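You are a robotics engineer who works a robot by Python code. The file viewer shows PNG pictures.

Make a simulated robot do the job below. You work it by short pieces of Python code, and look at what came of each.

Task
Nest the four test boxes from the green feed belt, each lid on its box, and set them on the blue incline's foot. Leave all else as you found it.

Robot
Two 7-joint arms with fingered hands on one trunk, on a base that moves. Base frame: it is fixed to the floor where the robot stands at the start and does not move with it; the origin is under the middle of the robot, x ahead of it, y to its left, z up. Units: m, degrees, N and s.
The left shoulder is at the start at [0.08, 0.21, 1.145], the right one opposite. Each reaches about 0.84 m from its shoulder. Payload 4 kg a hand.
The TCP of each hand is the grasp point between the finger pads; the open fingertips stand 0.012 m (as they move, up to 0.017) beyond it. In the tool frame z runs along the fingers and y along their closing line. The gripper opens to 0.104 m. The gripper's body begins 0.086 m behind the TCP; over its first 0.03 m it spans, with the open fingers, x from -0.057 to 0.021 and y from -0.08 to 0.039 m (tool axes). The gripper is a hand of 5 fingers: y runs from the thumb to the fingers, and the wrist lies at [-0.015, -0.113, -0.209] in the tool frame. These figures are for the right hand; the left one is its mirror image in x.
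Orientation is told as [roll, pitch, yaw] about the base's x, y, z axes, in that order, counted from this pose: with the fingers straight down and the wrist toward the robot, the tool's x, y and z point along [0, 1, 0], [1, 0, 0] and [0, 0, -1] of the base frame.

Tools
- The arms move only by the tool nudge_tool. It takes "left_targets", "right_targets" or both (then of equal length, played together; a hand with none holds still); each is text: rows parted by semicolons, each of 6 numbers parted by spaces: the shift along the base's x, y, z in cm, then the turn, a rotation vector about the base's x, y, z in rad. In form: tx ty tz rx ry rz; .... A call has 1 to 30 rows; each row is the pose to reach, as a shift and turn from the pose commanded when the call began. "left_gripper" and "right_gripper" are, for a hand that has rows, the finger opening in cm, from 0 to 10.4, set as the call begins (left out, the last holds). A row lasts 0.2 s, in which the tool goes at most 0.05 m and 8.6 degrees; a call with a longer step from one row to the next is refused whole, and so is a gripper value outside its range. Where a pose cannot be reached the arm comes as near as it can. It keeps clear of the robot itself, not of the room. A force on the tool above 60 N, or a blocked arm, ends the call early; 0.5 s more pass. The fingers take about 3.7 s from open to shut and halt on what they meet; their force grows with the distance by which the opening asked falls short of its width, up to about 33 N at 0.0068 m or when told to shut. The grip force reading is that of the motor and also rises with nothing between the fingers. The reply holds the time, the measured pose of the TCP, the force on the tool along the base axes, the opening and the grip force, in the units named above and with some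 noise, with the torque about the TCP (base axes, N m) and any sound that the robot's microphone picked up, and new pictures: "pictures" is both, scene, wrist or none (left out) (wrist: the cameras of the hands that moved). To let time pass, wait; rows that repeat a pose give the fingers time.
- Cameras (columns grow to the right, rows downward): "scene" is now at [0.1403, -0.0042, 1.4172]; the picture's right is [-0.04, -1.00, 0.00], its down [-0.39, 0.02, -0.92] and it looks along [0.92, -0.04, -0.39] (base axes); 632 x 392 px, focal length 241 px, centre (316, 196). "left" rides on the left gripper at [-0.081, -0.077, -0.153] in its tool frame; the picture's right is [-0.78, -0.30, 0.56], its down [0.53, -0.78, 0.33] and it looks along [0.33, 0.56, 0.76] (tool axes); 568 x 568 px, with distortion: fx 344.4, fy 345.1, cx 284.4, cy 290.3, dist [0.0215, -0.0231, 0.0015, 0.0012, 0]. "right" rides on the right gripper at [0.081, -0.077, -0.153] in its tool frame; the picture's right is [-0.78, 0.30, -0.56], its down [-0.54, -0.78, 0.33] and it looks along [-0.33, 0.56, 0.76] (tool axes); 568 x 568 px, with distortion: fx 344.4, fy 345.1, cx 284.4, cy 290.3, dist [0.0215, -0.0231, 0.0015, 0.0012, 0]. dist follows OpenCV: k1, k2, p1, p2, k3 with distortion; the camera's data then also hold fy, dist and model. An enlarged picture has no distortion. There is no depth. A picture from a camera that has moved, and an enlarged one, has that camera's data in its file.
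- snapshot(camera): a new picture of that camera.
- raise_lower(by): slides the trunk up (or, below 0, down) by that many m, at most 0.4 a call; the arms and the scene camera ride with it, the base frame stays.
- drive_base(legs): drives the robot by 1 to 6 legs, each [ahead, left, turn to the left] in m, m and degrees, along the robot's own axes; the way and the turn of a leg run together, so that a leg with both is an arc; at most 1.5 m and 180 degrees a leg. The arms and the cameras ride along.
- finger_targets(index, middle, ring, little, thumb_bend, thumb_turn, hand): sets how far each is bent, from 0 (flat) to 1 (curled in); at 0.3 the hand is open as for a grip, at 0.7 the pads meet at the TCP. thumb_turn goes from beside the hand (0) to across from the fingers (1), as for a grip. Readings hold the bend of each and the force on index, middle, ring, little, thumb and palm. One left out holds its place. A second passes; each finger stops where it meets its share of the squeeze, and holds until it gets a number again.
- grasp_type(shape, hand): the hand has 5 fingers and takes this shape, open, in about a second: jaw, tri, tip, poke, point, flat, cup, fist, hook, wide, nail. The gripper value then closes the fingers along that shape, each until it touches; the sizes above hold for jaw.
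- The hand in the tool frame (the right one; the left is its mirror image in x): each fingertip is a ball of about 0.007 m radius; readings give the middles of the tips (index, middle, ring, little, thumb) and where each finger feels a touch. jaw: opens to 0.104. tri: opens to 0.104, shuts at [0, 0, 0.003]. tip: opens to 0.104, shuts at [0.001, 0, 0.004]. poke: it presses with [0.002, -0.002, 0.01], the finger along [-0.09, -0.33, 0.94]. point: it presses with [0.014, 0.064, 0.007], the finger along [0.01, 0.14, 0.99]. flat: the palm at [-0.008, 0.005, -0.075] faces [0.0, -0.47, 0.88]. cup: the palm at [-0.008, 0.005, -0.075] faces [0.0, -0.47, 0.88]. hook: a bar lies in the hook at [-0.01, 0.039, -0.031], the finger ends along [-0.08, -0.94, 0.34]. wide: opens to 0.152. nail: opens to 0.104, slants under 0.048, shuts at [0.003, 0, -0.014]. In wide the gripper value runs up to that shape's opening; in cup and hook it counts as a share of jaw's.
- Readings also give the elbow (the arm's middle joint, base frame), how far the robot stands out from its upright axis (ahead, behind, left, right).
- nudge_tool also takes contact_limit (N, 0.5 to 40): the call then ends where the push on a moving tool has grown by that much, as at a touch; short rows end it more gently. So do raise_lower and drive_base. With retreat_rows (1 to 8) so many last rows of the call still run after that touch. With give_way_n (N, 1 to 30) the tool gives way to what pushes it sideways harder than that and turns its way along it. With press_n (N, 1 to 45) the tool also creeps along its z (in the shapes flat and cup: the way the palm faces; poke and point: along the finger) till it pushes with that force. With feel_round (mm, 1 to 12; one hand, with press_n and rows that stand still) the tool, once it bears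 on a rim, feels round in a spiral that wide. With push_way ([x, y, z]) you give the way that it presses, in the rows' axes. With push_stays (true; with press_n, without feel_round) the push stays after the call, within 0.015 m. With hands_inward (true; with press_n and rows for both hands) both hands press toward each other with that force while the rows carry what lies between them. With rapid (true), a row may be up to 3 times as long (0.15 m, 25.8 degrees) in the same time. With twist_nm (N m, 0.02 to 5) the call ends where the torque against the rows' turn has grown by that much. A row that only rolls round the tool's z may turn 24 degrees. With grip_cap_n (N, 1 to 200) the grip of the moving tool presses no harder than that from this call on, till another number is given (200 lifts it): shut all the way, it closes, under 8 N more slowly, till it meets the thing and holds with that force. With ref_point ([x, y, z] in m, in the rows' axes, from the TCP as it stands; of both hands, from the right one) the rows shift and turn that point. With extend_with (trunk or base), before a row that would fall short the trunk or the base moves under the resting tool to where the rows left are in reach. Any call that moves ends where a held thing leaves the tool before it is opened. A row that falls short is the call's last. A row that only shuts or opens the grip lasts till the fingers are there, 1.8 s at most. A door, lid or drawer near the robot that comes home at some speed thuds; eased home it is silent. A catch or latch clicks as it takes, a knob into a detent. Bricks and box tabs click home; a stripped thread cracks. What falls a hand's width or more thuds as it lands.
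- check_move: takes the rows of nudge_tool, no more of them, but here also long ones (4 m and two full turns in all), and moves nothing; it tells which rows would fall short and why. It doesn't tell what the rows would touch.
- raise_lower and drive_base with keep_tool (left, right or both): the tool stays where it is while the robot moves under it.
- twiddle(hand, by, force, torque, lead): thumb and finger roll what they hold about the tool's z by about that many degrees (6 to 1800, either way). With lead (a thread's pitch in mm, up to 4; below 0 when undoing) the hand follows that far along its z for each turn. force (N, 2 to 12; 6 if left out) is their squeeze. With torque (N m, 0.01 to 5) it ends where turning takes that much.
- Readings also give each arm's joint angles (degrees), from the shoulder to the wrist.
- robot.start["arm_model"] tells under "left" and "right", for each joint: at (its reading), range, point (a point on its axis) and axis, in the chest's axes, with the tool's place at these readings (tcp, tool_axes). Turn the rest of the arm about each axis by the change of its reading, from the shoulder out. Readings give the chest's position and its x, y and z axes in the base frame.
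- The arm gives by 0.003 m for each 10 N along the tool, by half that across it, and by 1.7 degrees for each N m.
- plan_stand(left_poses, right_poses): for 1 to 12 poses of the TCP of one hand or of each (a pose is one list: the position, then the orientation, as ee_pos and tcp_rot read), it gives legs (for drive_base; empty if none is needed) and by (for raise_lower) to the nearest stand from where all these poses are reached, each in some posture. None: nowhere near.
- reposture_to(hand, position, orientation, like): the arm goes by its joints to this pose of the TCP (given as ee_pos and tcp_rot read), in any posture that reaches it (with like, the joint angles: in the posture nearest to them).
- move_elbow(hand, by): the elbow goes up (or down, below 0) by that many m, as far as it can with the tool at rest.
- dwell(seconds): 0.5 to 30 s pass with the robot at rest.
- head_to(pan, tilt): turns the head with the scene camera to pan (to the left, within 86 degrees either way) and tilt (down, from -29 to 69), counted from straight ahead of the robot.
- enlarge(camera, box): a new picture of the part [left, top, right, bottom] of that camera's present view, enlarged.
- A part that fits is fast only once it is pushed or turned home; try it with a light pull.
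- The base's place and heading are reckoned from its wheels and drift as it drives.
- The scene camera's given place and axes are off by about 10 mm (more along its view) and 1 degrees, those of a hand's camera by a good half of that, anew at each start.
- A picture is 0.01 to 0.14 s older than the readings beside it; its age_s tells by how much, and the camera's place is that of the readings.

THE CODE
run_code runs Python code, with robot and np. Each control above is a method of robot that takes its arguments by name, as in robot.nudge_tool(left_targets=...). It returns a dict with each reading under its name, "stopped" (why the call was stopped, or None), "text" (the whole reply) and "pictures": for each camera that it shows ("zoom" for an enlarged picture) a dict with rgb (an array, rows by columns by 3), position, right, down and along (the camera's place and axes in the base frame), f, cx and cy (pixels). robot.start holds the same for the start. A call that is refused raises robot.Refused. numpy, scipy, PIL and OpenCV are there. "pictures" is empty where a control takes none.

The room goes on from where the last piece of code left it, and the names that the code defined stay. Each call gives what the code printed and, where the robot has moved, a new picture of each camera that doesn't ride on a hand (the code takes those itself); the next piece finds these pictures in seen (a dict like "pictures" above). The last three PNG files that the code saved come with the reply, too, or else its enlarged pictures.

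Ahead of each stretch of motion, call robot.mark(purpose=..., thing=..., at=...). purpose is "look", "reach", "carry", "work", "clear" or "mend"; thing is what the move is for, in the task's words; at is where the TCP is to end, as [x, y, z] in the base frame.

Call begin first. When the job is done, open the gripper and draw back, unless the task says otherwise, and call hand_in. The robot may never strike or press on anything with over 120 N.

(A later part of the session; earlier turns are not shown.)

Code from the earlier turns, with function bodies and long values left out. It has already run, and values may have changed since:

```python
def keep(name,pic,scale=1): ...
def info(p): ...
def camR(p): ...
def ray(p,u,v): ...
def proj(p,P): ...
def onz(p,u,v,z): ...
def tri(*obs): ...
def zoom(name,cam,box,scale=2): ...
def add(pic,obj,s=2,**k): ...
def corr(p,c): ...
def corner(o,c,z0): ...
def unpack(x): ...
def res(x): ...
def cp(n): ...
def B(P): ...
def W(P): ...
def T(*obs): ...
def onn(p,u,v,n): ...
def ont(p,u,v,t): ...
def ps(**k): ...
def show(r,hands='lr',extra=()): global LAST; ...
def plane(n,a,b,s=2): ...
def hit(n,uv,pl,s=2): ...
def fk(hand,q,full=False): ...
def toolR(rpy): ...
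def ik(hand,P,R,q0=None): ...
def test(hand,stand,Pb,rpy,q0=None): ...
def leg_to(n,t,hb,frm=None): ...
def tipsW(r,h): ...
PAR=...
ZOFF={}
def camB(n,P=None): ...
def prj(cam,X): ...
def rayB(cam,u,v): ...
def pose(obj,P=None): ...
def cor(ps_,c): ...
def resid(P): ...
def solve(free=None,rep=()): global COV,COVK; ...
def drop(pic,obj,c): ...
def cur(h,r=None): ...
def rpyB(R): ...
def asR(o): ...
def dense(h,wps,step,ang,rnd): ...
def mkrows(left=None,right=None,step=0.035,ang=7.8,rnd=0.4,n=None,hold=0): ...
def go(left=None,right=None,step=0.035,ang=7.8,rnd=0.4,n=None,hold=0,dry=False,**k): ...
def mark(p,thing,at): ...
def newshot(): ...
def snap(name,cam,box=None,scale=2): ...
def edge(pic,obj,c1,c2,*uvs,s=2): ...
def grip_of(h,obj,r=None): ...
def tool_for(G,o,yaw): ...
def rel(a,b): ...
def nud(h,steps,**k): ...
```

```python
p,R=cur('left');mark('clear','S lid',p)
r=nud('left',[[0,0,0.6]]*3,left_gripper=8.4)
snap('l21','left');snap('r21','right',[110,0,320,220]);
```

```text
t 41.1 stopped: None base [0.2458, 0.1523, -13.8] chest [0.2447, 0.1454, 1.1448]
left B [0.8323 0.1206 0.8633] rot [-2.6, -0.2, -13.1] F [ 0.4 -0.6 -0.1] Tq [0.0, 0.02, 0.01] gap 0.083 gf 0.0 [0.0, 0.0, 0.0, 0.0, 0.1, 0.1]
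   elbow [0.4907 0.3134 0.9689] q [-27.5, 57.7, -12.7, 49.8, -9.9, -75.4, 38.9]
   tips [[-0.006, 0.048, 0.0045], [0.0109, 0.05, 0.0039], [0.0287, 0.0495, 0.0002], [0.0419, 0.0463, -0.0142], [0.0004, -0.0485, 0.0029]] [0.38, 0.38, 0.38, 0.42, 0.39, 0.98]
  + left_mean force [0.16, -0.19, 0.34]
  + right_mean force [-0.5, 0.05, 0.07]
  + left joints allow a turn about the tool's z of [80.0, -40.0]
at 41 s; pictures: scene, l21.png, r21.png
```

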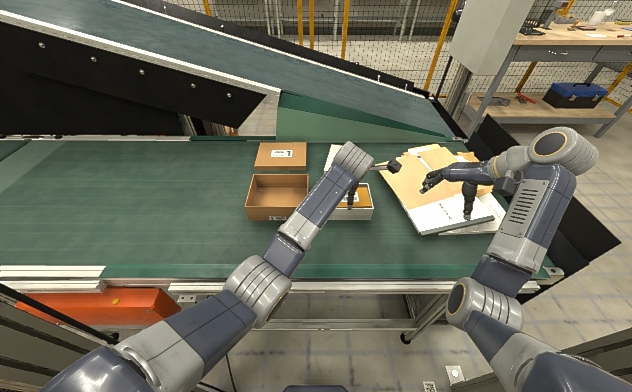

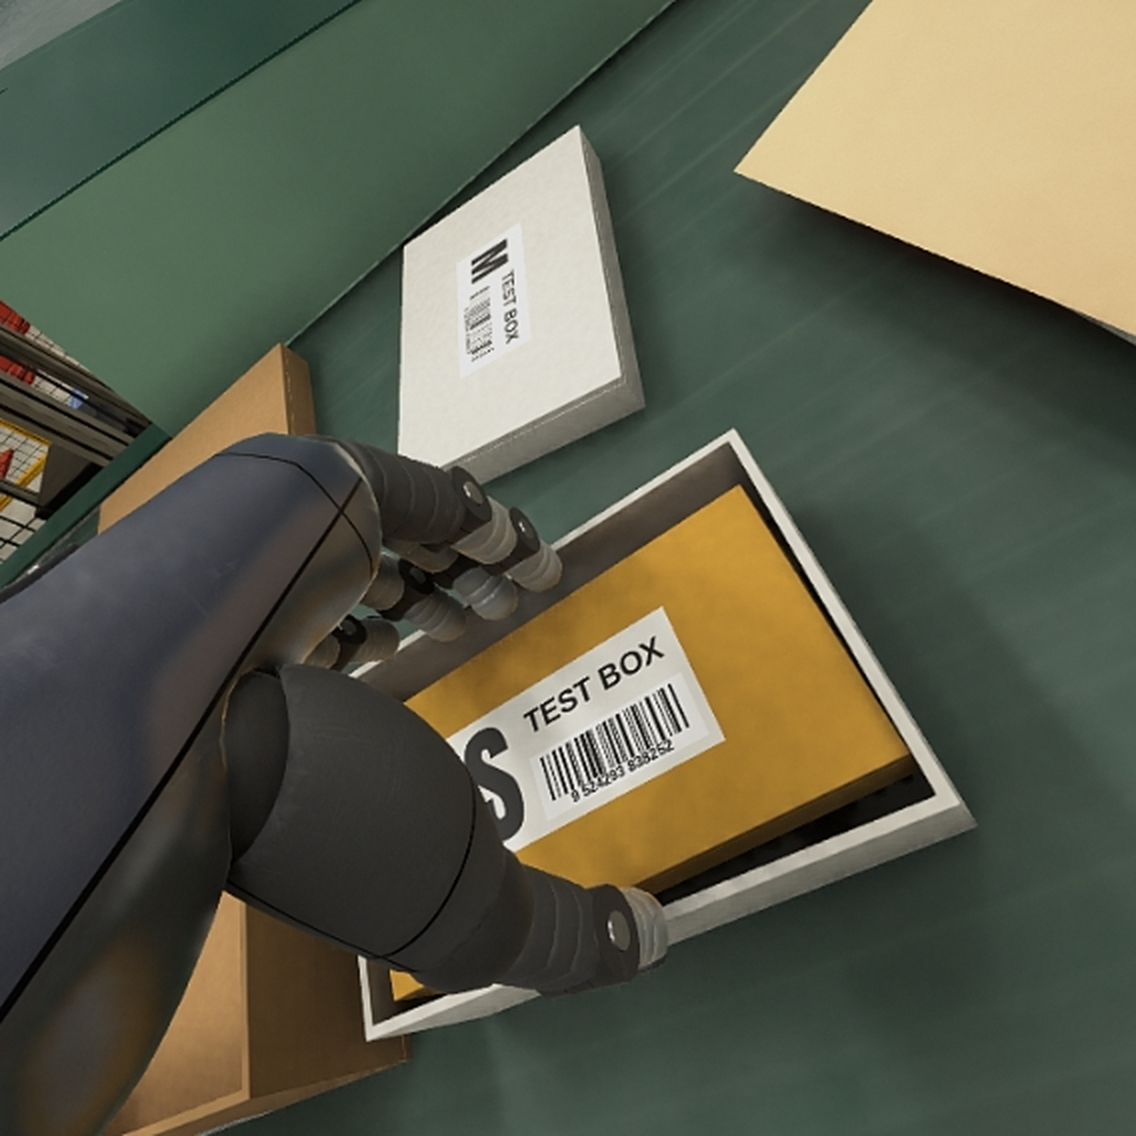

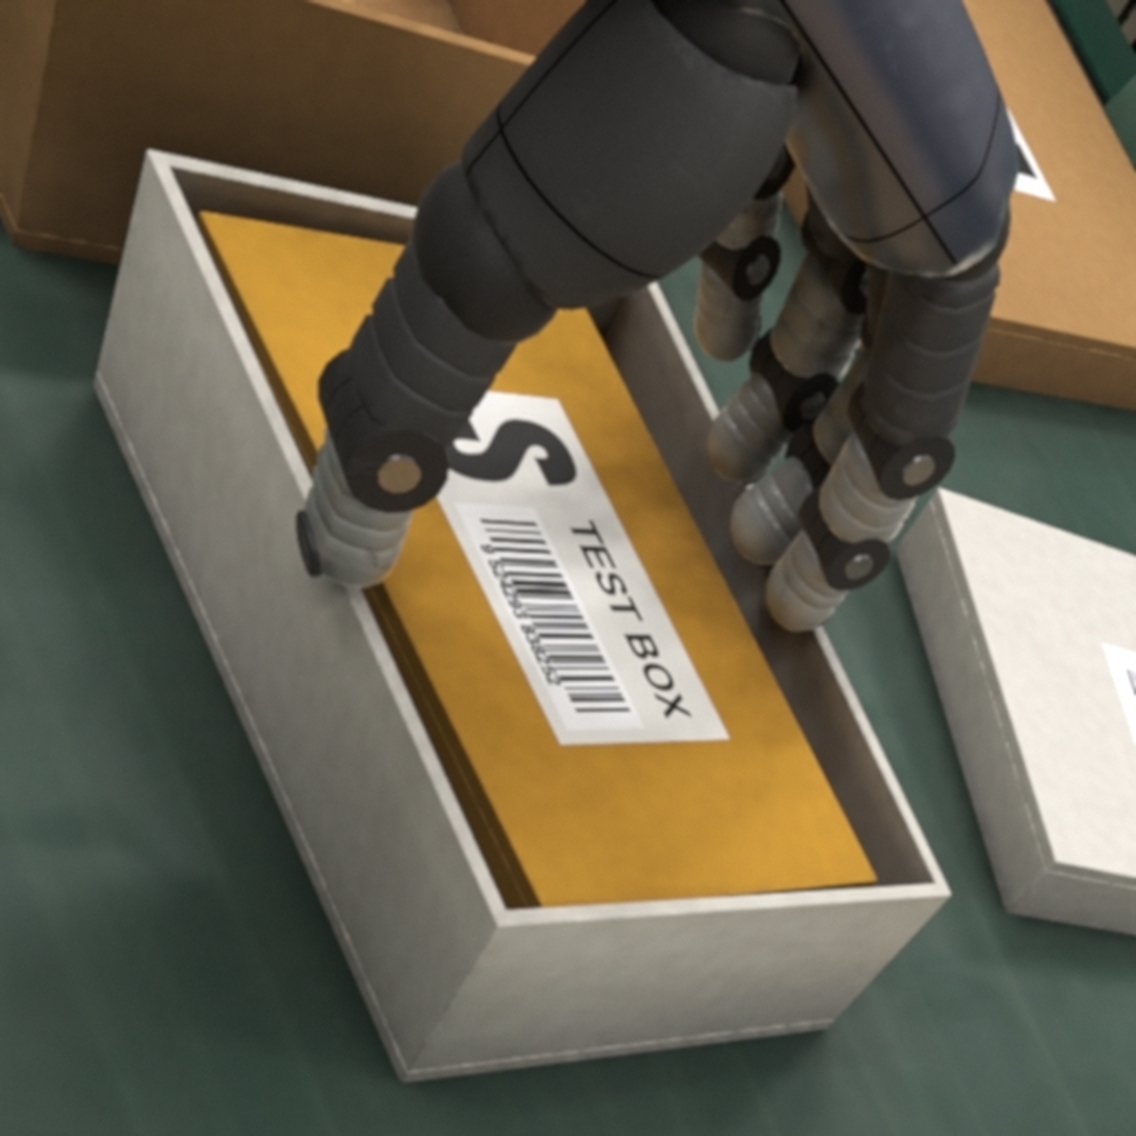

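```python
PAR['p_Sl.8']=PAR['p_Sl.7'].copy();PAR['p_Sl.8'][3]=0.848
PAR['p_M.1']=PAR['p_M'].copy()
add('l21','Sl.8',tBR=(740,482),tFR=(911,753),tFL=(394,1003));edge('l21','Sl.8','tBR','tBL',(404,703));edge('l21','Sl.8','tFR','tFL',(627,886))
add('l21','M.1',tBR=(734,428),tFR=(962,799),bFR=(977,825),tFL=(367,1042))
add('l21','Ml',tBR=(578,125),tBL=(403,246),tFR=(623,376),bFR=(645,406))
add('r21','Sl.8',tFL=(199,210),tBR=(878,880));edge('r21','Sl.8','tFR','tFL',(541,904));edge('r21','Sl.8','tBR','tBL',(586,310));edge('r21','Sl.8','tFL','tBL',(404,243))
add('r21','M.1',tFL=(147,148),tFR=(497,926),tBR=(951,894),bFR=(405,1083),bBR=(828,1031))
solve(rep=('p_Sl.8','p_M.1'));rel('Sl.8','S.4')
snap('s21','scene',[308,172,388,222]);
```

```text
rms 0.83 3
p_Sl.8 [ 0.8334  0.1271  0.0549  0.849  -0.0035  0.0037] +- [0.0004 0.0003 0.0026 0.0005 0.0037 0.0041] yaw/tilts [ 3.15 -0.2   0.21]
p_M.1 [0.8375 0.1281 0.0196] +- [0.0004 0.0003 0.0015] yaw/tilts [1.12]
  off l5 S tFR [2.8 1.1]
  off r9 Sl tFR [ 3.1 -0.6]
  off r9 Ll tFR [3.1 0.8]
  off r10 S.3 tBR [ 4.1 -0.1]
  off r10 S.3 bFR [-2.8  1.8]
tFL [-41.   75.3   4.7]
tFR [-41.4 -73.    5.2]
tBR [ 38.9 -73.2   4.8]
tBL [39.2 75.1  4.4]
bFL [-41.1  75.2 -16.8]
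bFR [-41.4 -73.1 -16.4]
bBR [ 38.8 -73.2 -16.7]
bBL [ 39.1  75.  -17.2]
half [35.6 69.8 20.5]
at 41 s; pictures: s21.png
```

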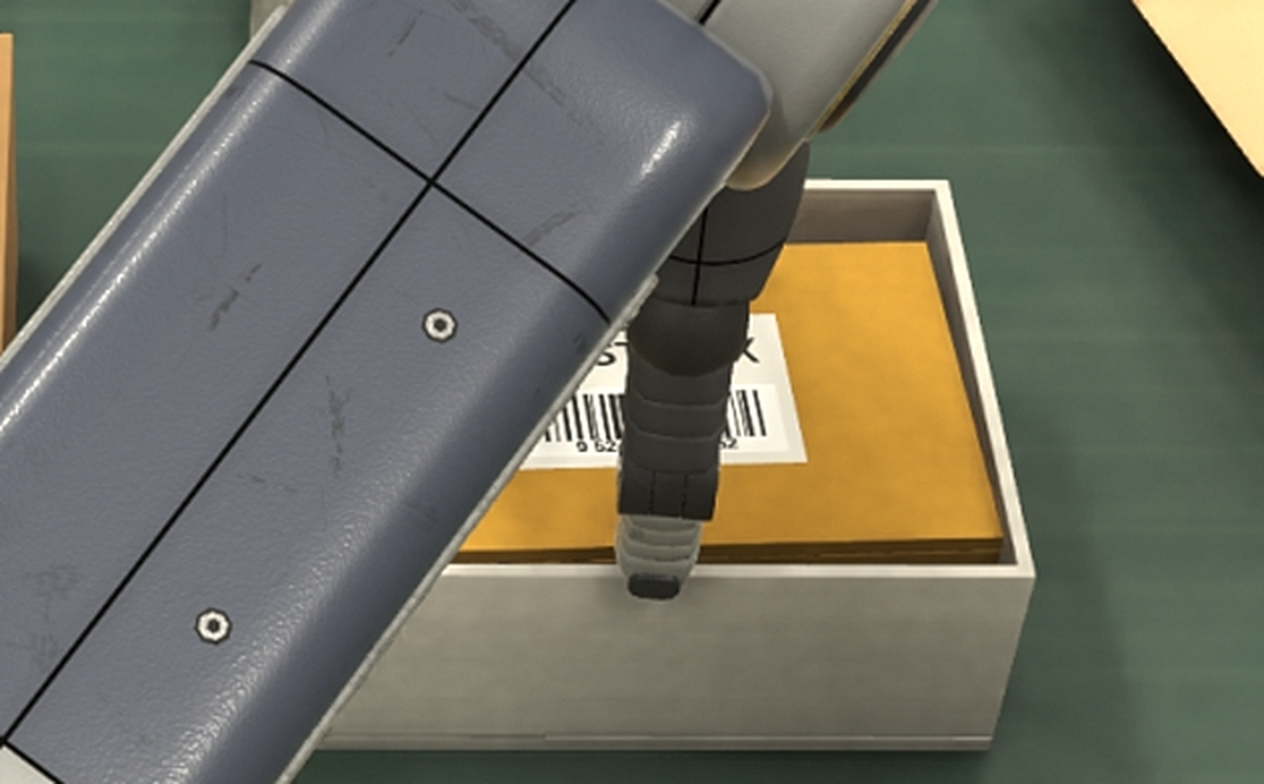

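```python
add('s21','Sl.8',tBR=(926,242),tFR=(1004,538));edge('s21','Sl.8','tFR','tFL',(463,550));add('s21','M.1',tFR=(1035,577),bFR=(989,751),tBR=(949,180))
solve(rep=('p_Sl.8','p_M.1','d_'));rel('Sl.8','S.4')
def along(pic,obj,c1,c2,u,v):
    P=pose(obj);a,b=cor(P,c1),cor(P,c2);s=np.linspace(0,1,1001);uv=prj(camB(pic),a+s[:,None]*(b-a))*2
    i=np.argmin(np.linalg.norm(uv-[u,v],axis=1));return s[i]*np.linalg.norm(b-a)
print('lid plate',along('l18z','Sl.5','tFR','bFR',565,480),along('s15','Sl.2','tFR','bFR',1031,438),along('r17z','Sl.4','tFR','bFR',487,452))
print('M floor',along('r17z','M','bFR','tFR',40,987),along('s15','M','bFR','tFR',992,738))
snap('l21z','left',[405,330,500,425]);snap('r21z','right',[200,110,295,205]);
```

```text
rms 0.83 3
d_XS [0.1249 0.041  0.032 ] +- [0.0002 0.0001 0.0002] 
d_S [0.0712 0.1397 0.0409] +- [0.0001 0.0001 0.0001] 
d_Sl [0.0802 0.1482 0.0215] +- [0.0001 0.0002 0.0001] 
d_M [0.1073 0.1597 0.0517] +- [0.0001 0.0001 0.0001] 
d_Ml [0.1678 0.1162 0.0211] +- [0.0003 0.0002 0.0002] 
d_L [0.1428 0.1793 0.0627] +- [0.0003 0.0002 0.0001] 
d_Ll [0.1523 0.188  0.021 ] +- [0.0006 0.0003 0.0003] 
p_Sl.8 [ 0.8335  0.1272  0.0542  0.849  -0.0024  0.0042] +- [0.0004 0.0003 0.0022 0.0005 0.0031 0.0034] yaw/tilts [ 3.11 -0.14  0.24]
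p_M.1 [0.8375 0.1282 0.0187] +- [0.0004 0.0003 0.0014] yaw/tilts [1.07]
  off l5 S tFR [2.8 1.1]
  off r9 Sl tFR [ 3.1 -0.6]
  off r9 Ll tFR [3.1 0.8]
  off r10 S.3 tBR [ 4.1 -0.1]
tFL [-40.9  75.4   4.7]
tFR [-41.3 -72.9   5.1]
tBR [ 38.9 -73.1   4.7]
tBL [39.3 75.1  4.4]
bFL [-41.   75.3 -16.8]
bFR [-41.4 -72.9 -16.5]
bBR [ 38.8 -73.2 -16.8]
bBL [ 39.2  75.1 -17.1]
half [35.6 69.8 20.5]
lid plate 0.0037024948189523705 0.0036379164209473795 0.003680968686284043
M floor 0.0036161007088104063 0.003357807801038234
at 41 s; pictures: l21z.png, r21z.png
```

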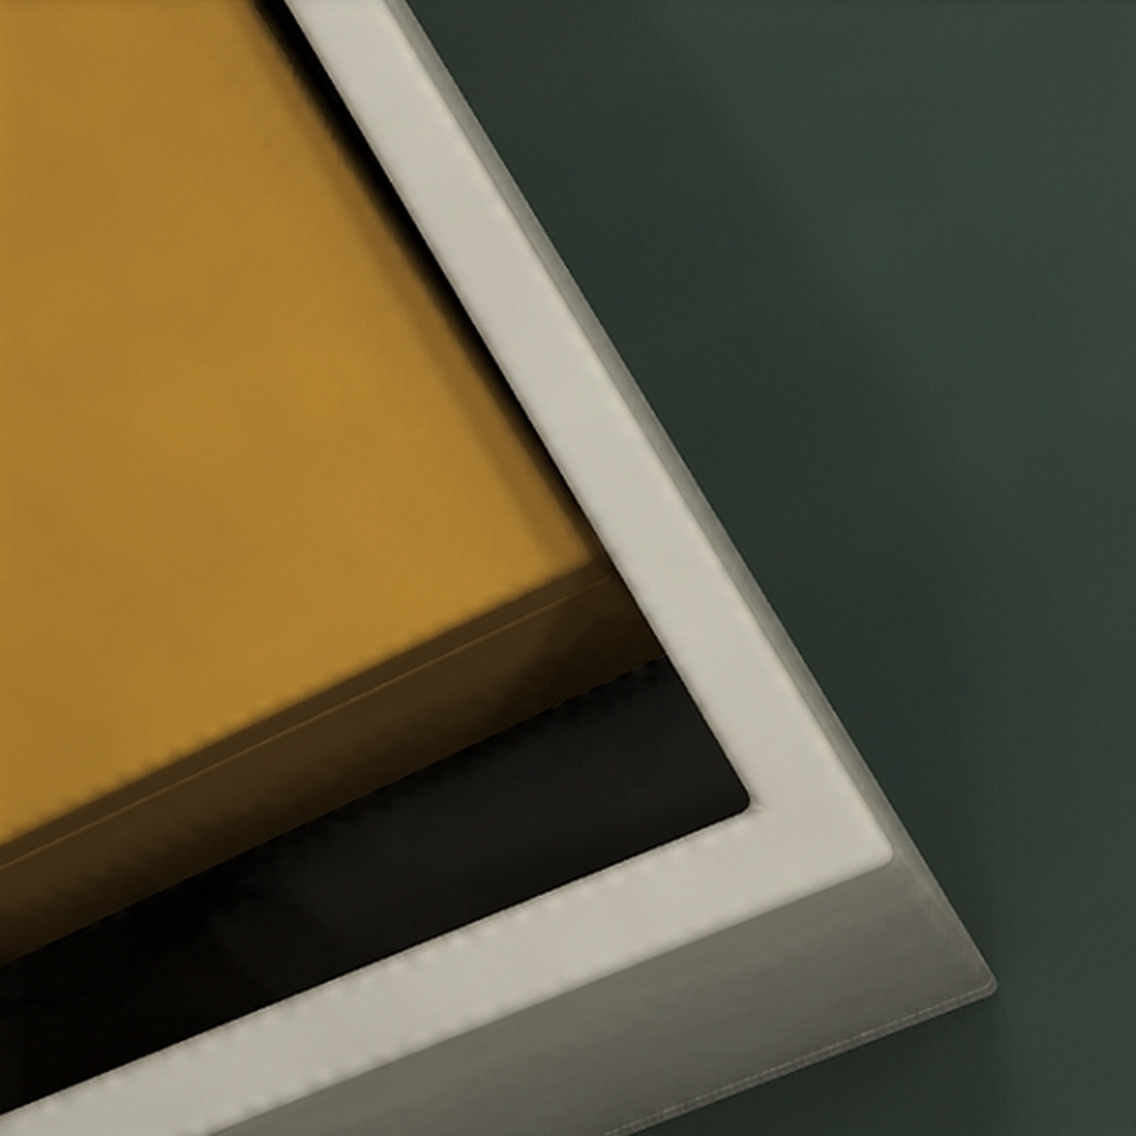

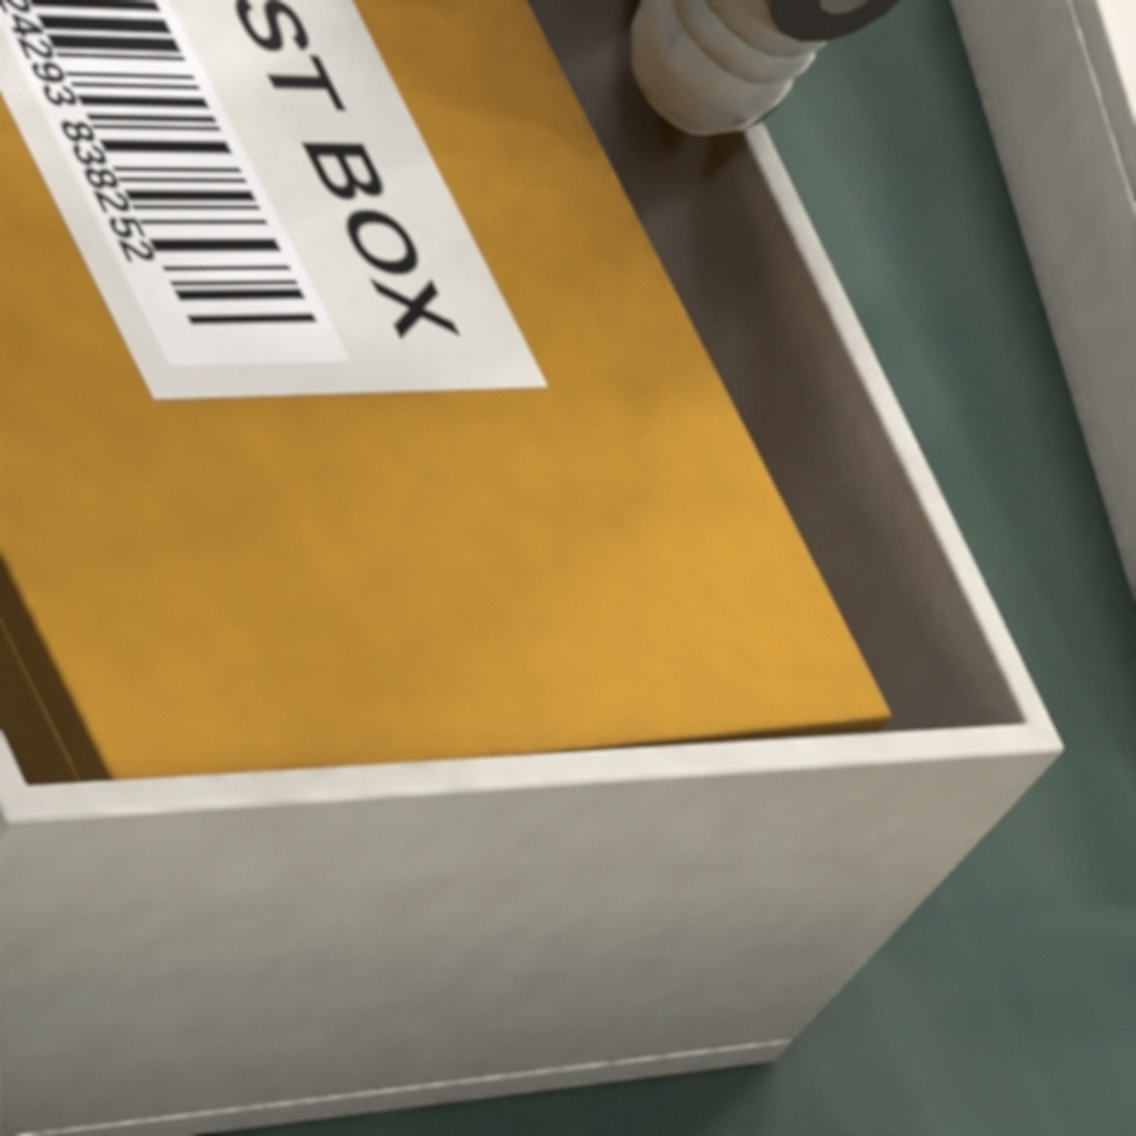

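```python
ZOFF['S.4']=0.004;solve(rep=('z0','p_M.1','p_L'))
o,Ro,d=pose('M.1');Rg=toolR([-2.5,0,np.degrees(PAR['p_M.1'][2])-0.5]);g=o-Ro[:,1]*0.005-[0,0,0.0065]
mark('reach','M test box',g)
r=nud('left',[[1,1,4]]*2)
r=robot.grasp_type(shape='wide',hand='left');show(r,'l')
r=go(left=[(g+[0,0,0.016],Rg,0.005),(g,Rg,0.007)],rnd=0.2,hold=1,left_gripper=12.4)
snap('l22','left');snap('r22','right',[110,0,320,220]);print(g)
```

```text
rms 0.81 3
z0 [0.8004] +- [0.0004] 
p_L [0.8484 0.331  0.0171] +- [0.0003 0.0002 0.0009] yaw/tilts [0.98]
p_Ll [1.0883 0.3528 0.0299] +- [0.0006 0.0003 0.0016] yaw/tilts [1.71]
p_M.1 [0.8375 0.1282 0.0188] +- [0.0004 0.0003 0.0014] yaw/tilts [1.08]
  off r9 Sl tFR [ 3.2 -0.6]
  off r9 Ll tFR [3.1 0.9]
  off r10 S.3 tBR [3.7 0.4]
t 41.8 stopped: None base [0.2458, 0.1523, -13.8] chest [0.2448, 0.1454, 1.1448]
left B [0.8347 0.1221 0.8657] rot [-2.6, -0.2, -13.1] F [ 0.7 -0.3 -0.6] Tq [0.0, -0.02, -0.02] gap 0.0837 gf 0.0 [0.1, 0.0, 0.1, 0.0, 0.0, 0.0]
   elbow [0.4924 0.314  0.9707] q [-27.3, 58.1, -12.7, 49.8, -9.8, -75.7, 38.6]
   tips [[-0.006, 0.048, 0.0045], [0.0109, 0.05, 0.0039], [0.0287, 0.0495, 0.0002], [0.0416, 0.0503, -0.016], [-0.0003, -0.0503, 0.0035]] [0.38, 0.38, 0.38, 0.38, 0.38, 0.98]
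  + left joints allow a turn about the tool's z of [80.0, -40.0]
t 42.7 stopped: None base [0.2458, 0.1523, -13.8] chest [0.2448, 0.1454, 1.1448]
left B [0.8347 0.1219 0.8657] rot [-2.6, -0.2, -13.1] F [ 0.7 -0.1 -0.4] Tq [-0.02, -0.01, 0.02] gap 0.1505 gf 0.1 [0.1, 0.1, 0.1, 0.1, 0.1, 0.0]
   elbow [0.4924 0.314  0.9707] q [-27.4, 58.1, -12.7, 49.9, -9.8, -75.7, 38.6]
   tips [[-0.006, 0.0818, -0.0141], [0.011, 0.0814, -0.012], [0.0277, 0.081, -0.0151], [0.0455, 0.0737, -0.034], [0.001, -0.0838, -0.0145]] [0.15, 0.17, 0.15, 0.04, 0.0, 1.0]
t 44.2 stopped: None base [0.2458, 0.1523, -13.8] chest [0.2447, 0.1454, 1.1448]
left B [0.8379 0.1237 0.8466] rot [-2.6, -0.1, -14.3] F [-0.   0.1  0.1] Tq [-0.04, -0.06, 0.01] gap 0.1246 gf 0.0 [0.0, 0.0, 0.1, 0.0, 0.1, 0.1]
   elbow [0.4874 0.3146 0.9648] q [-27.0, 57.0, -12.7, 47.7, -9.3, -72.3, 37.7]
   tips [[-0.0059, 0.0681, -0.0034], [0.011, 0.069, -0.0015], [0.0284, 0.0696, -0.0062], [0.0432, 0.0662, -0.0266], [0.0004, -0.0689, -0.0045]] [0.25, 0.24, 0.23, 0.18, 0.0, 1.0]
  + left joints allow a turn about the tool's z of [80.0, -40.0]
[0.8376 0.1232 0.8456]
at 44 s; pictures: scene, l22.png, r22.png
```

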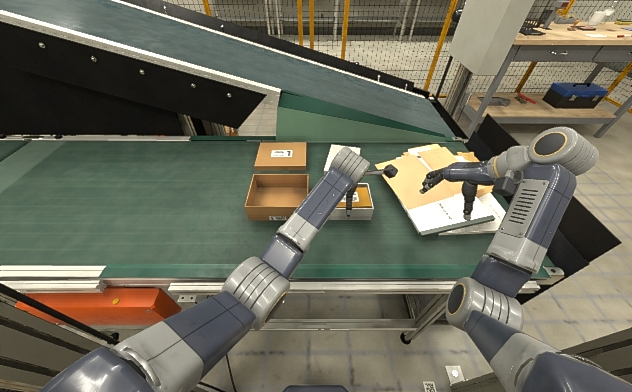

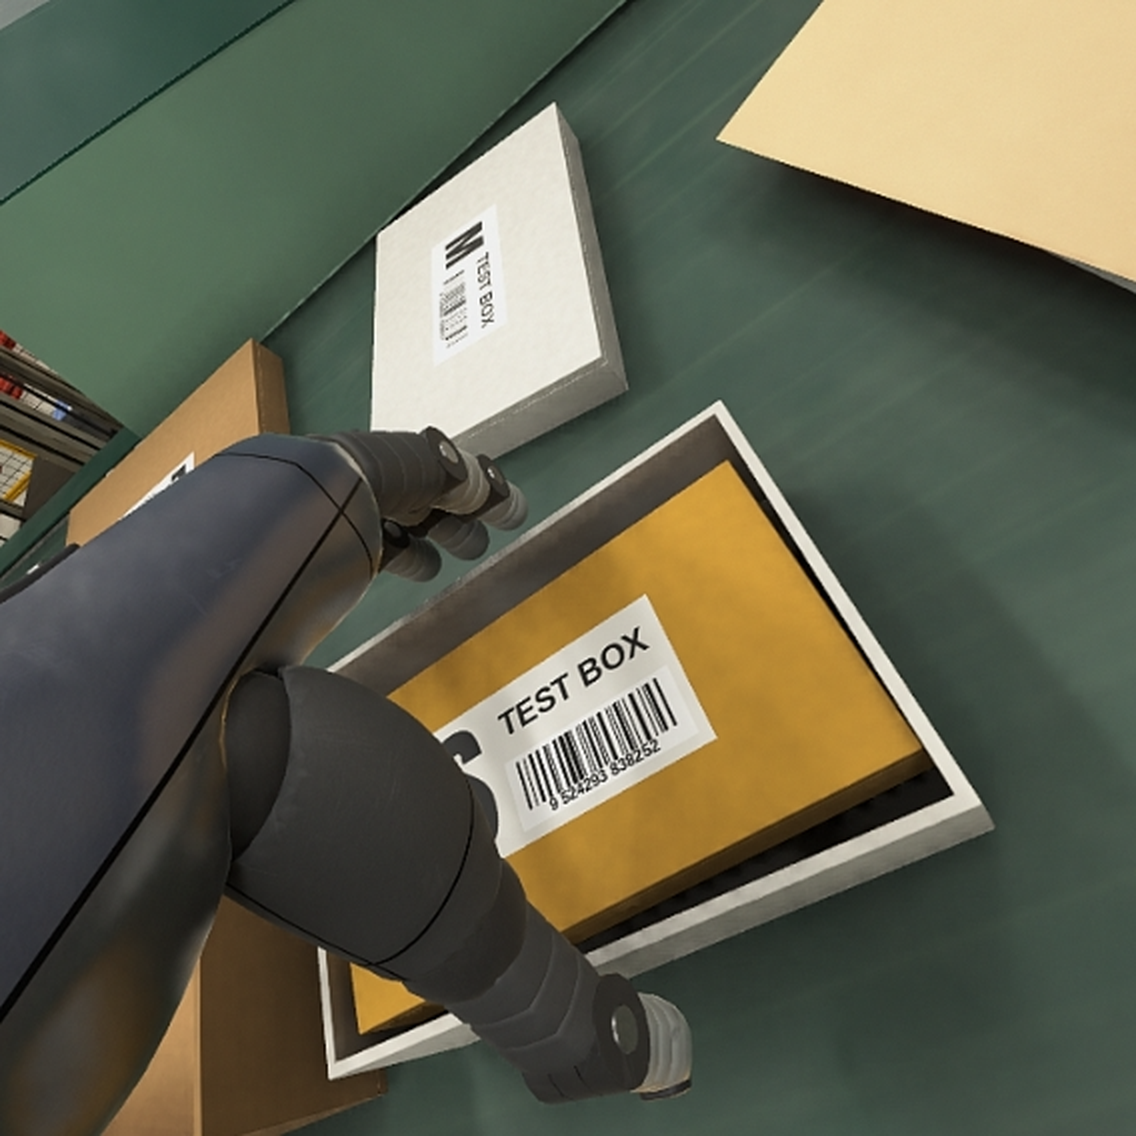

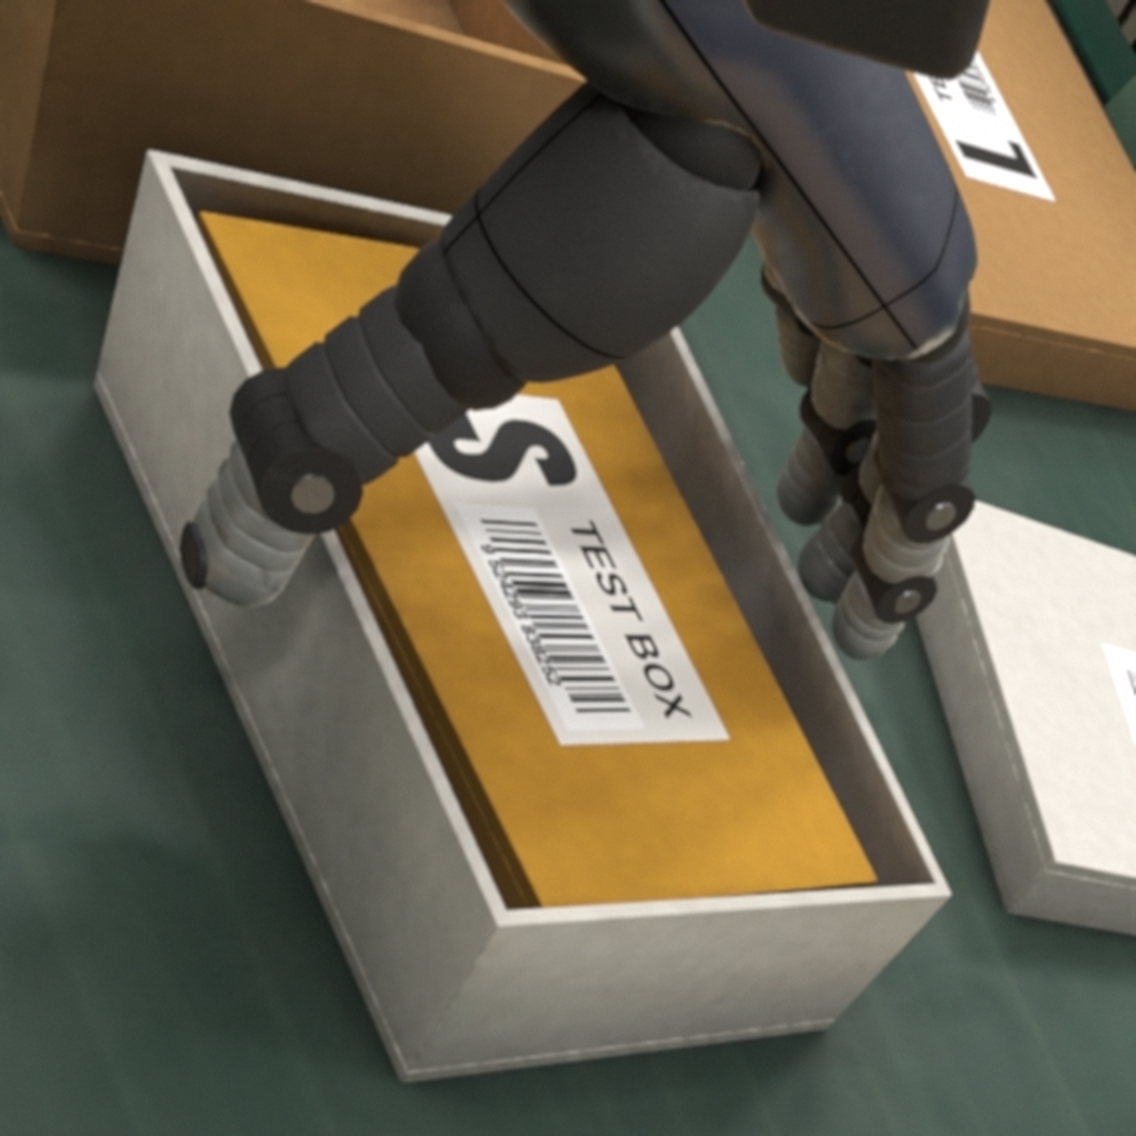

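```python
r=nud('left',[[0,0,-1]]*4,left_gripper=9.9,grip_cap_n=14);R23=r
snap('l23','left');
ff=r['left_finger forces']
if ff[4]>6 and ff[0]>1.5:
    p,R=cur('left');mark('carry','M test box',[0.848,0.326,0.873])
    r=go(left=[(p+[0,0,0.008],R,0.004),(p+[0,0,0.035],R,0.012)],hold=1)
    snap('l24','left');snap('r24','right',[110,0,320,220])
```

```text
t 45.5 stopped: None base [0.2458, 0.1523, -13.8] chest [0.2441, 0.1457, 1.1448]
left B [0.8383 0.1226 0.8478] rot [-2.4, -0.3, -14.3] F [0.2 0.5 3.4] Tq [-0.06, -0.01, -0.01] gap 0.0986 gf 8.1 [8.0, 3.5, 1.3, 0.1, 12.8, 0.0]
   elbow [0.4874 0.3146 0.9648] q [-27.0, 57.0, -12.7, 48.0, -9.3, -72.4, 37.7]
   tips [[-0.0062, 0.0604, 0.0019], [0.0107, 0.0593, 0.0048], [0.0277, 0.0589, 0.0003], [0.042, 0.0502, -0.0161], [0.0008, -0.0583, 0.0016]] [0.29, 0.3, 0.3, 0.37, 0.34, 0.97]
  + left_mean force [0.18, 0.18, 2.7]
  + left_touch [[-0.0071, 0.0537, -0.0034], [0.012, 0.0535, 0.005], [0.0276, 0.0542, -0.0013], None, [0.0005, -0.0519, -0.0044]]
  + right_mean force [0.13, -0.11, -0.35]
  + left joints allow a turn about the tool's z of [80.0, -40.0]
t 47.2 stopped: None base [0.2458, 0.1522, -13.8] chest [0.2447, 0.1458, 1.1442]
left B [0.8378 0.1224 0.8803] rot [-2.6, -0.1, -14.3] F [ 0.4  0.  -0.7] Tq [-0.04, 0.02, 0.0] gap 0.0994 gf 11.3 [8.1, 3.8, 1.6, 0.1, 12.9, 0.0]
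   elbow [0.497  0.3115 0.9772] q [-27.1, 59.8, -12.3, 49.6, -8.8, -76.7, 36.4]
   tips [[-0.0062, 0.0604, 0.0019], [0.0115, 0.0593, 0.0026], [0.0277, 0.0589, 0.0003], [0.0416, 0.0506, -0.0154], [0.0008, -0.0583, 0.0016]] [0.3, 0.3, 0.3, 0.37, 0.33, 0.97]
  + left_touch [[-0.0055, 0.0538, -0.0028], [0.0113, 0.0542, 0.0044], [0.0281, 0.0537, -0.001], None, [0.0005, -0.0525, -0.0031]]
  + left joints allow a turn about the tool's z of [80.0, -40.0]
at 47 s; pictures: scene, l23.png, l24.png, r24.png
```

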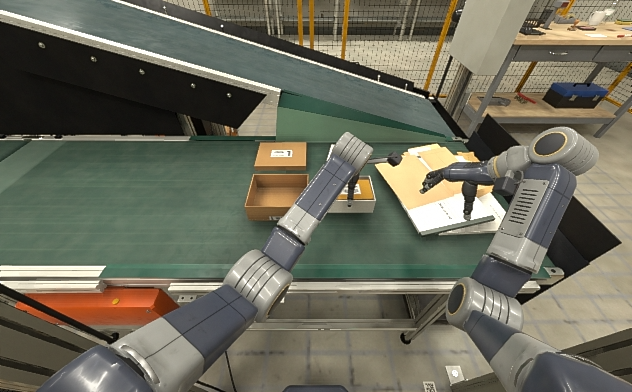

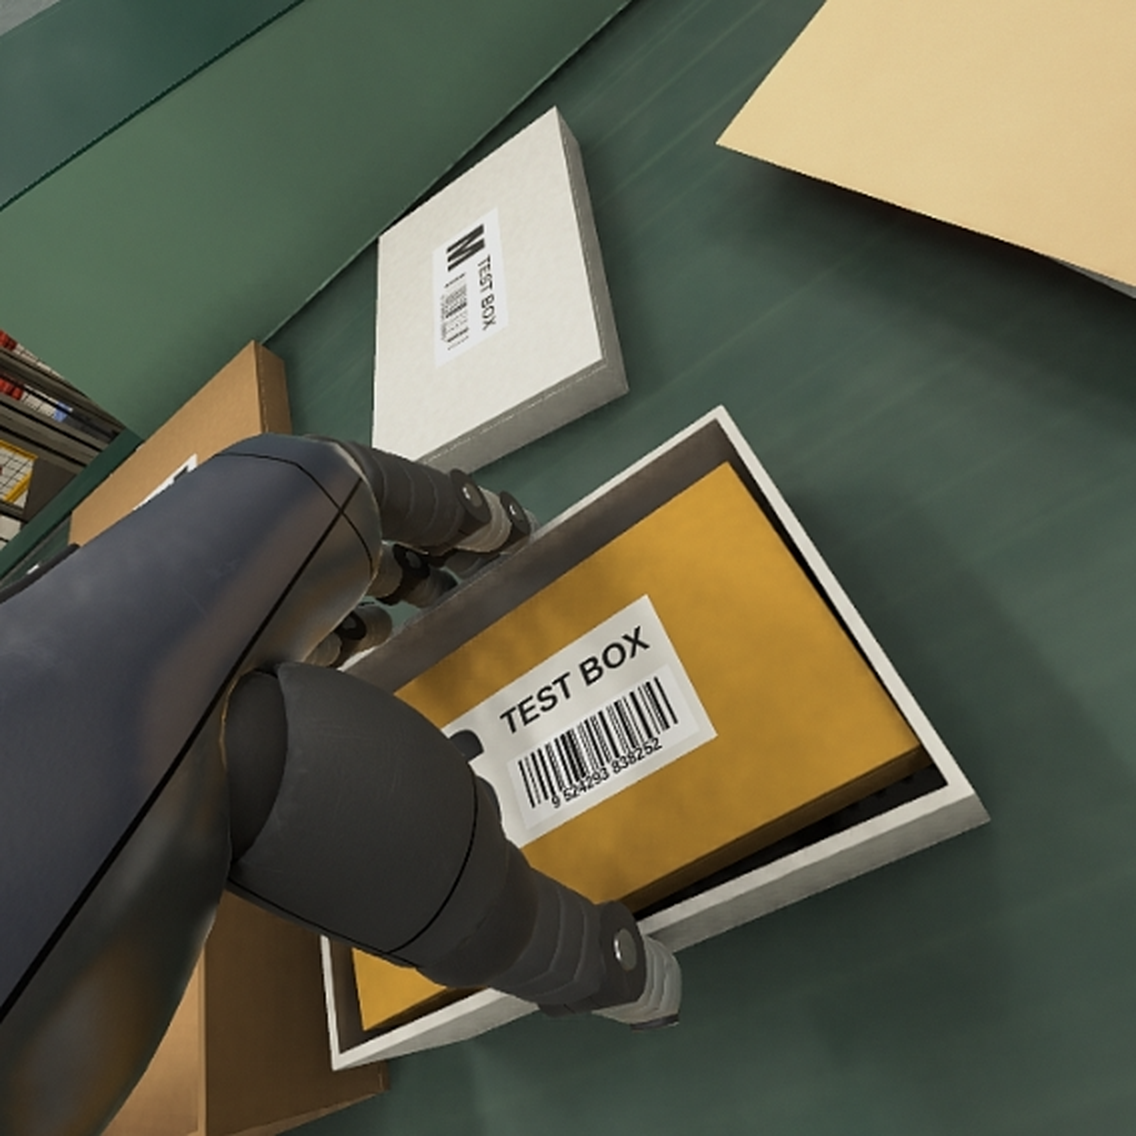

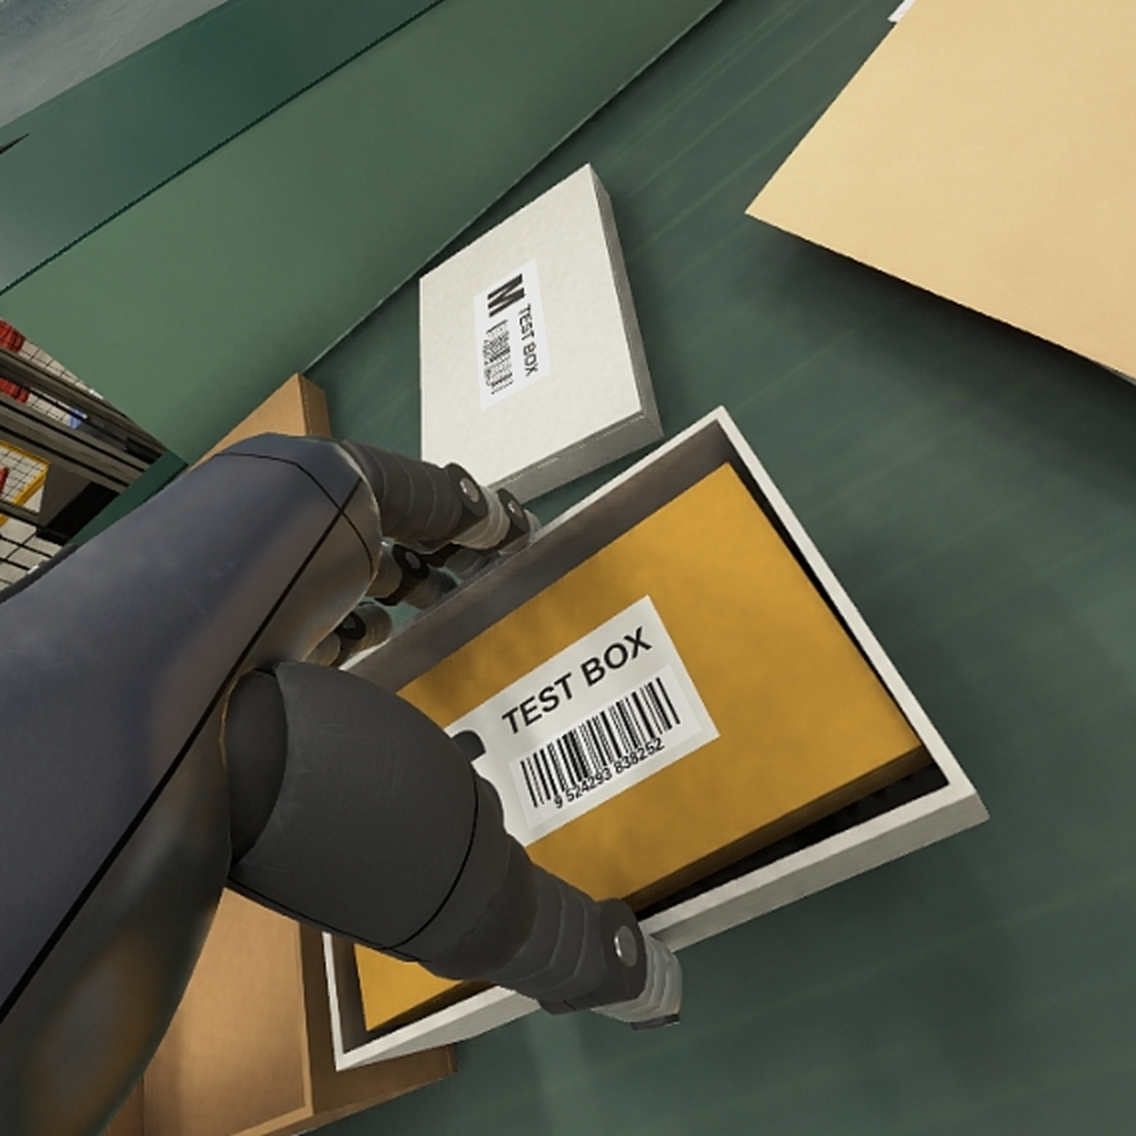

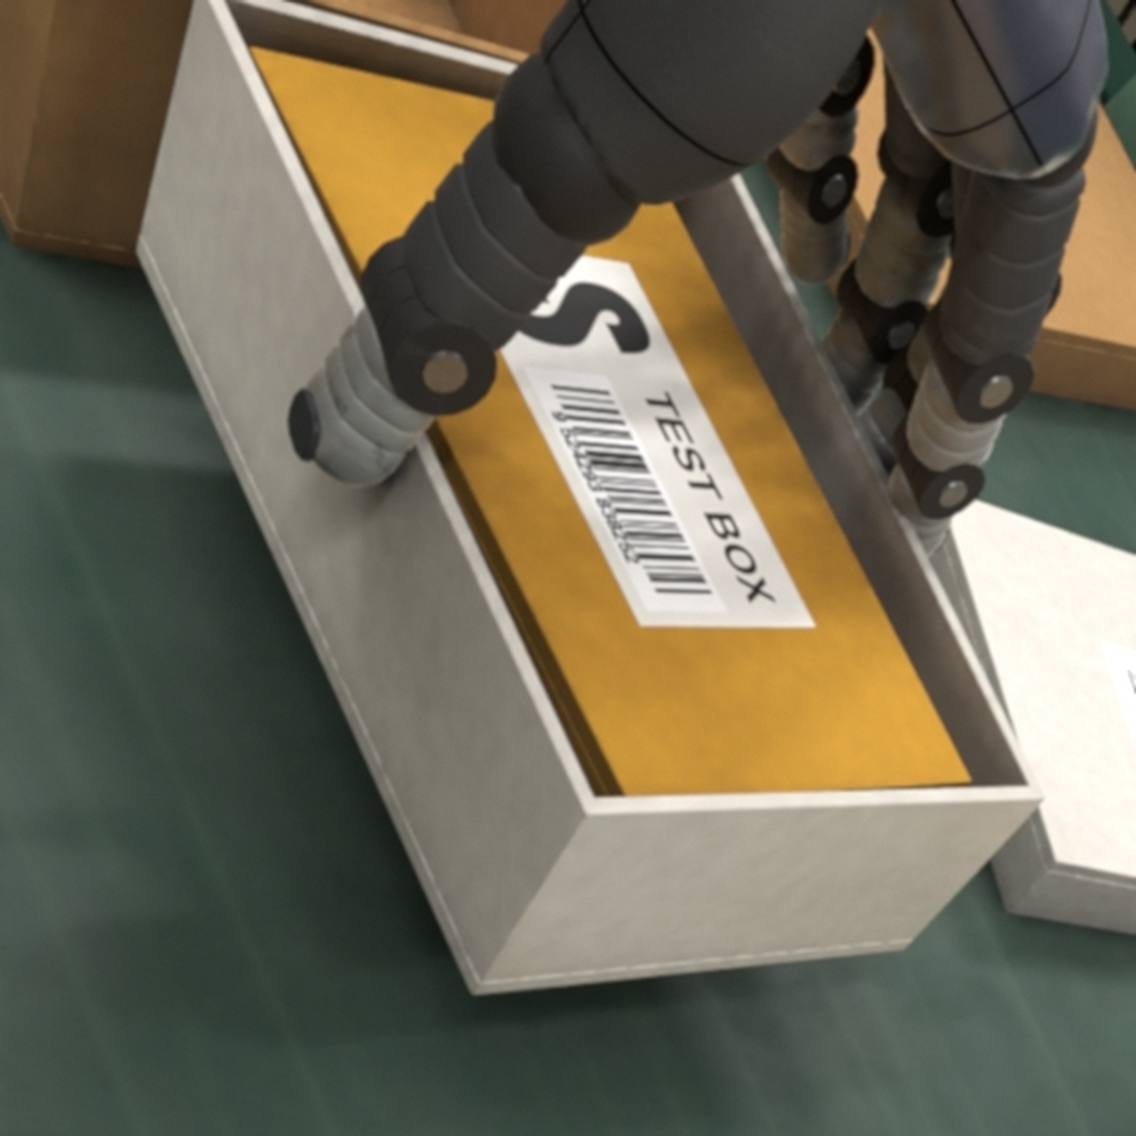

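```python
PAR['p_M.2']=np.r_[PAR['p_M.1'],0.885,0,0]
add('l24','M.2',tBR=(722,405),tFR=(973,791),bFR=(990,820),tFL=(337,1071))
add('l24','Ml',tBR=(589,163),tBL=(420,278),tFR=(643,411),bFR=(664,437))
add('r24','M.2',tFR=(587,815),tBR=(1044,799),bFR=(473,996),bBR=(905,950),bFL=(137,253))
solve(rep=('p_M.2',));G=grip_of('left','M.2');print(G)
pL=PAR['p_L'];pt,Rt=tool_for(G,[pL[0],pL[1],0.863+0.009+0.052],pL[2]);print(pt,rpyB(Rt))
p,R=cur('left');pr,Rr=cur('right')
kw=dict(left=[(p+[0,0.004,0.052],R,0.018),(pt+[0,-0.02,0.018],Rt,0.03),(pt,Rt,0.012)],right=[(pr+[0.01,0.003,0],Rr,0.003),([0.80,0.07,0.90],[0,0,65],0.024)])
go(dry=True,**kw)
r=go(hold=1,**kw)
snap('l25','left');snap('r25','right');snap('s25','scene',[225,155,335,225]);
```

```text
rms 0.81 4
p_M.2 [0.8405 0.1282 0.0251 0.8826 0.0046 0.0063] +- [0.0004 0.0003 0.0015 0.0006 0.002  0.0023] yaw/tilts [1.44 0.26 0.36]
  off r9 Sl tFR [ 3.2 -0.6]
  off r9 Ll tFR [3.1 0.9]
  off r10 S.3 tBR [3.6 0.4]
(array([ 0.0056,  0.0027, -0.0025]), array([[ 0.0115,  0.9987, -0.05  ],
       [ 0.9999, -0.0111,  0.0079],
       [ 0.0074, -0.0501, -0.9987]]))
[0.8458 0.3253 0.9217] [-2.8682 -0.4554  0.3408]
every row is in reach
left fingertips at the last pose, as now bent (base frame): [[0.958, 0.073, 0.921], [0.961, 0.09, 0.919], [0.966, 0.106, 0.921], [0.962, 0.122, 0.936], [0.845, 0.109, 0.919]]
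right fingertips at the last pose, as now bent (base frame): [[0.824, -0.092, 0.898], [0.837, -0.102, 0.897], [0.85, -0.113, 0.901], [0.86, -0.124, 0.92], [0.753, -0.185, 0.899]]
t 51.1 stopped: None base [0.2458, 0.1523, -13.8] chest [0.2456, 0.1459, 1.1445]
left B [0.8458 0.326  0.9202] rot [-2.7, -0.3, -14.8] F [ 0.1 -0.2 -2.1] Tq [0.0, 0.02, -0.01] gap 0.1027 gf 14.6 [8.5, 3.1, 1.4, 0.0, 13.3, 0.0]
   elbow [0.4922 0.397  0.9463] q [-6.2, 52.3, -5.3, 72.1, 0.3, -86.8, 11.0]
   tips [[-0.0061, 0.0592, 0.0034], [0.0108, 0.0586, 0.0038], [0.027, 0.0575, 0.0008], [0.0425, 0.0498, -0.0153], [0.0011, -0.0603, 0.0011]] [0.29, 0.31, 0.31, 0.38, 0.33, 0.98]
right B [0.7981 0.0704 0.9012] rot [0.1, 0.0, 49.6] F [-0.2 -0.7  0. ] Tq [0.01, -0.01, -0.03] gap 0.1038 gf 0.1 [0.0, 0.0, 0.1, 0.1, 0.0, 0.1]
   elbow [ 0.5089 -0.0233  0.9486] q [6.2, 53.5, -1.6, 65.8, 36.1, -101.1, -55.9]
   tips [[0.0059, 0.0582, 0.0029], [-0.0103, 0.0584, 0.0037], [-0.0281, 0.0588, 0.0003], [-0.0426, 0.0572, -0.0184], [-0.0003, -0.0592, 0.0023]] [0.3, 0.3, 0.3, 0.3, 0.3, 0.97]
  + left_touch [[-0.0062, 0.053, 0.0008], [0.0114, 0.0515, 0.0037], [0.028, 0.052, -0.0012], None, [0.0008, -0.0534, -0.0034]]
  + left joints allow a turn about the tool's z of [90.0, -90.0]
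  + right joints allow a turn about the tool's z of [180.0, -60.0]
at 51 s; pictures: scene, l25.png, r25.png, s25.png
```

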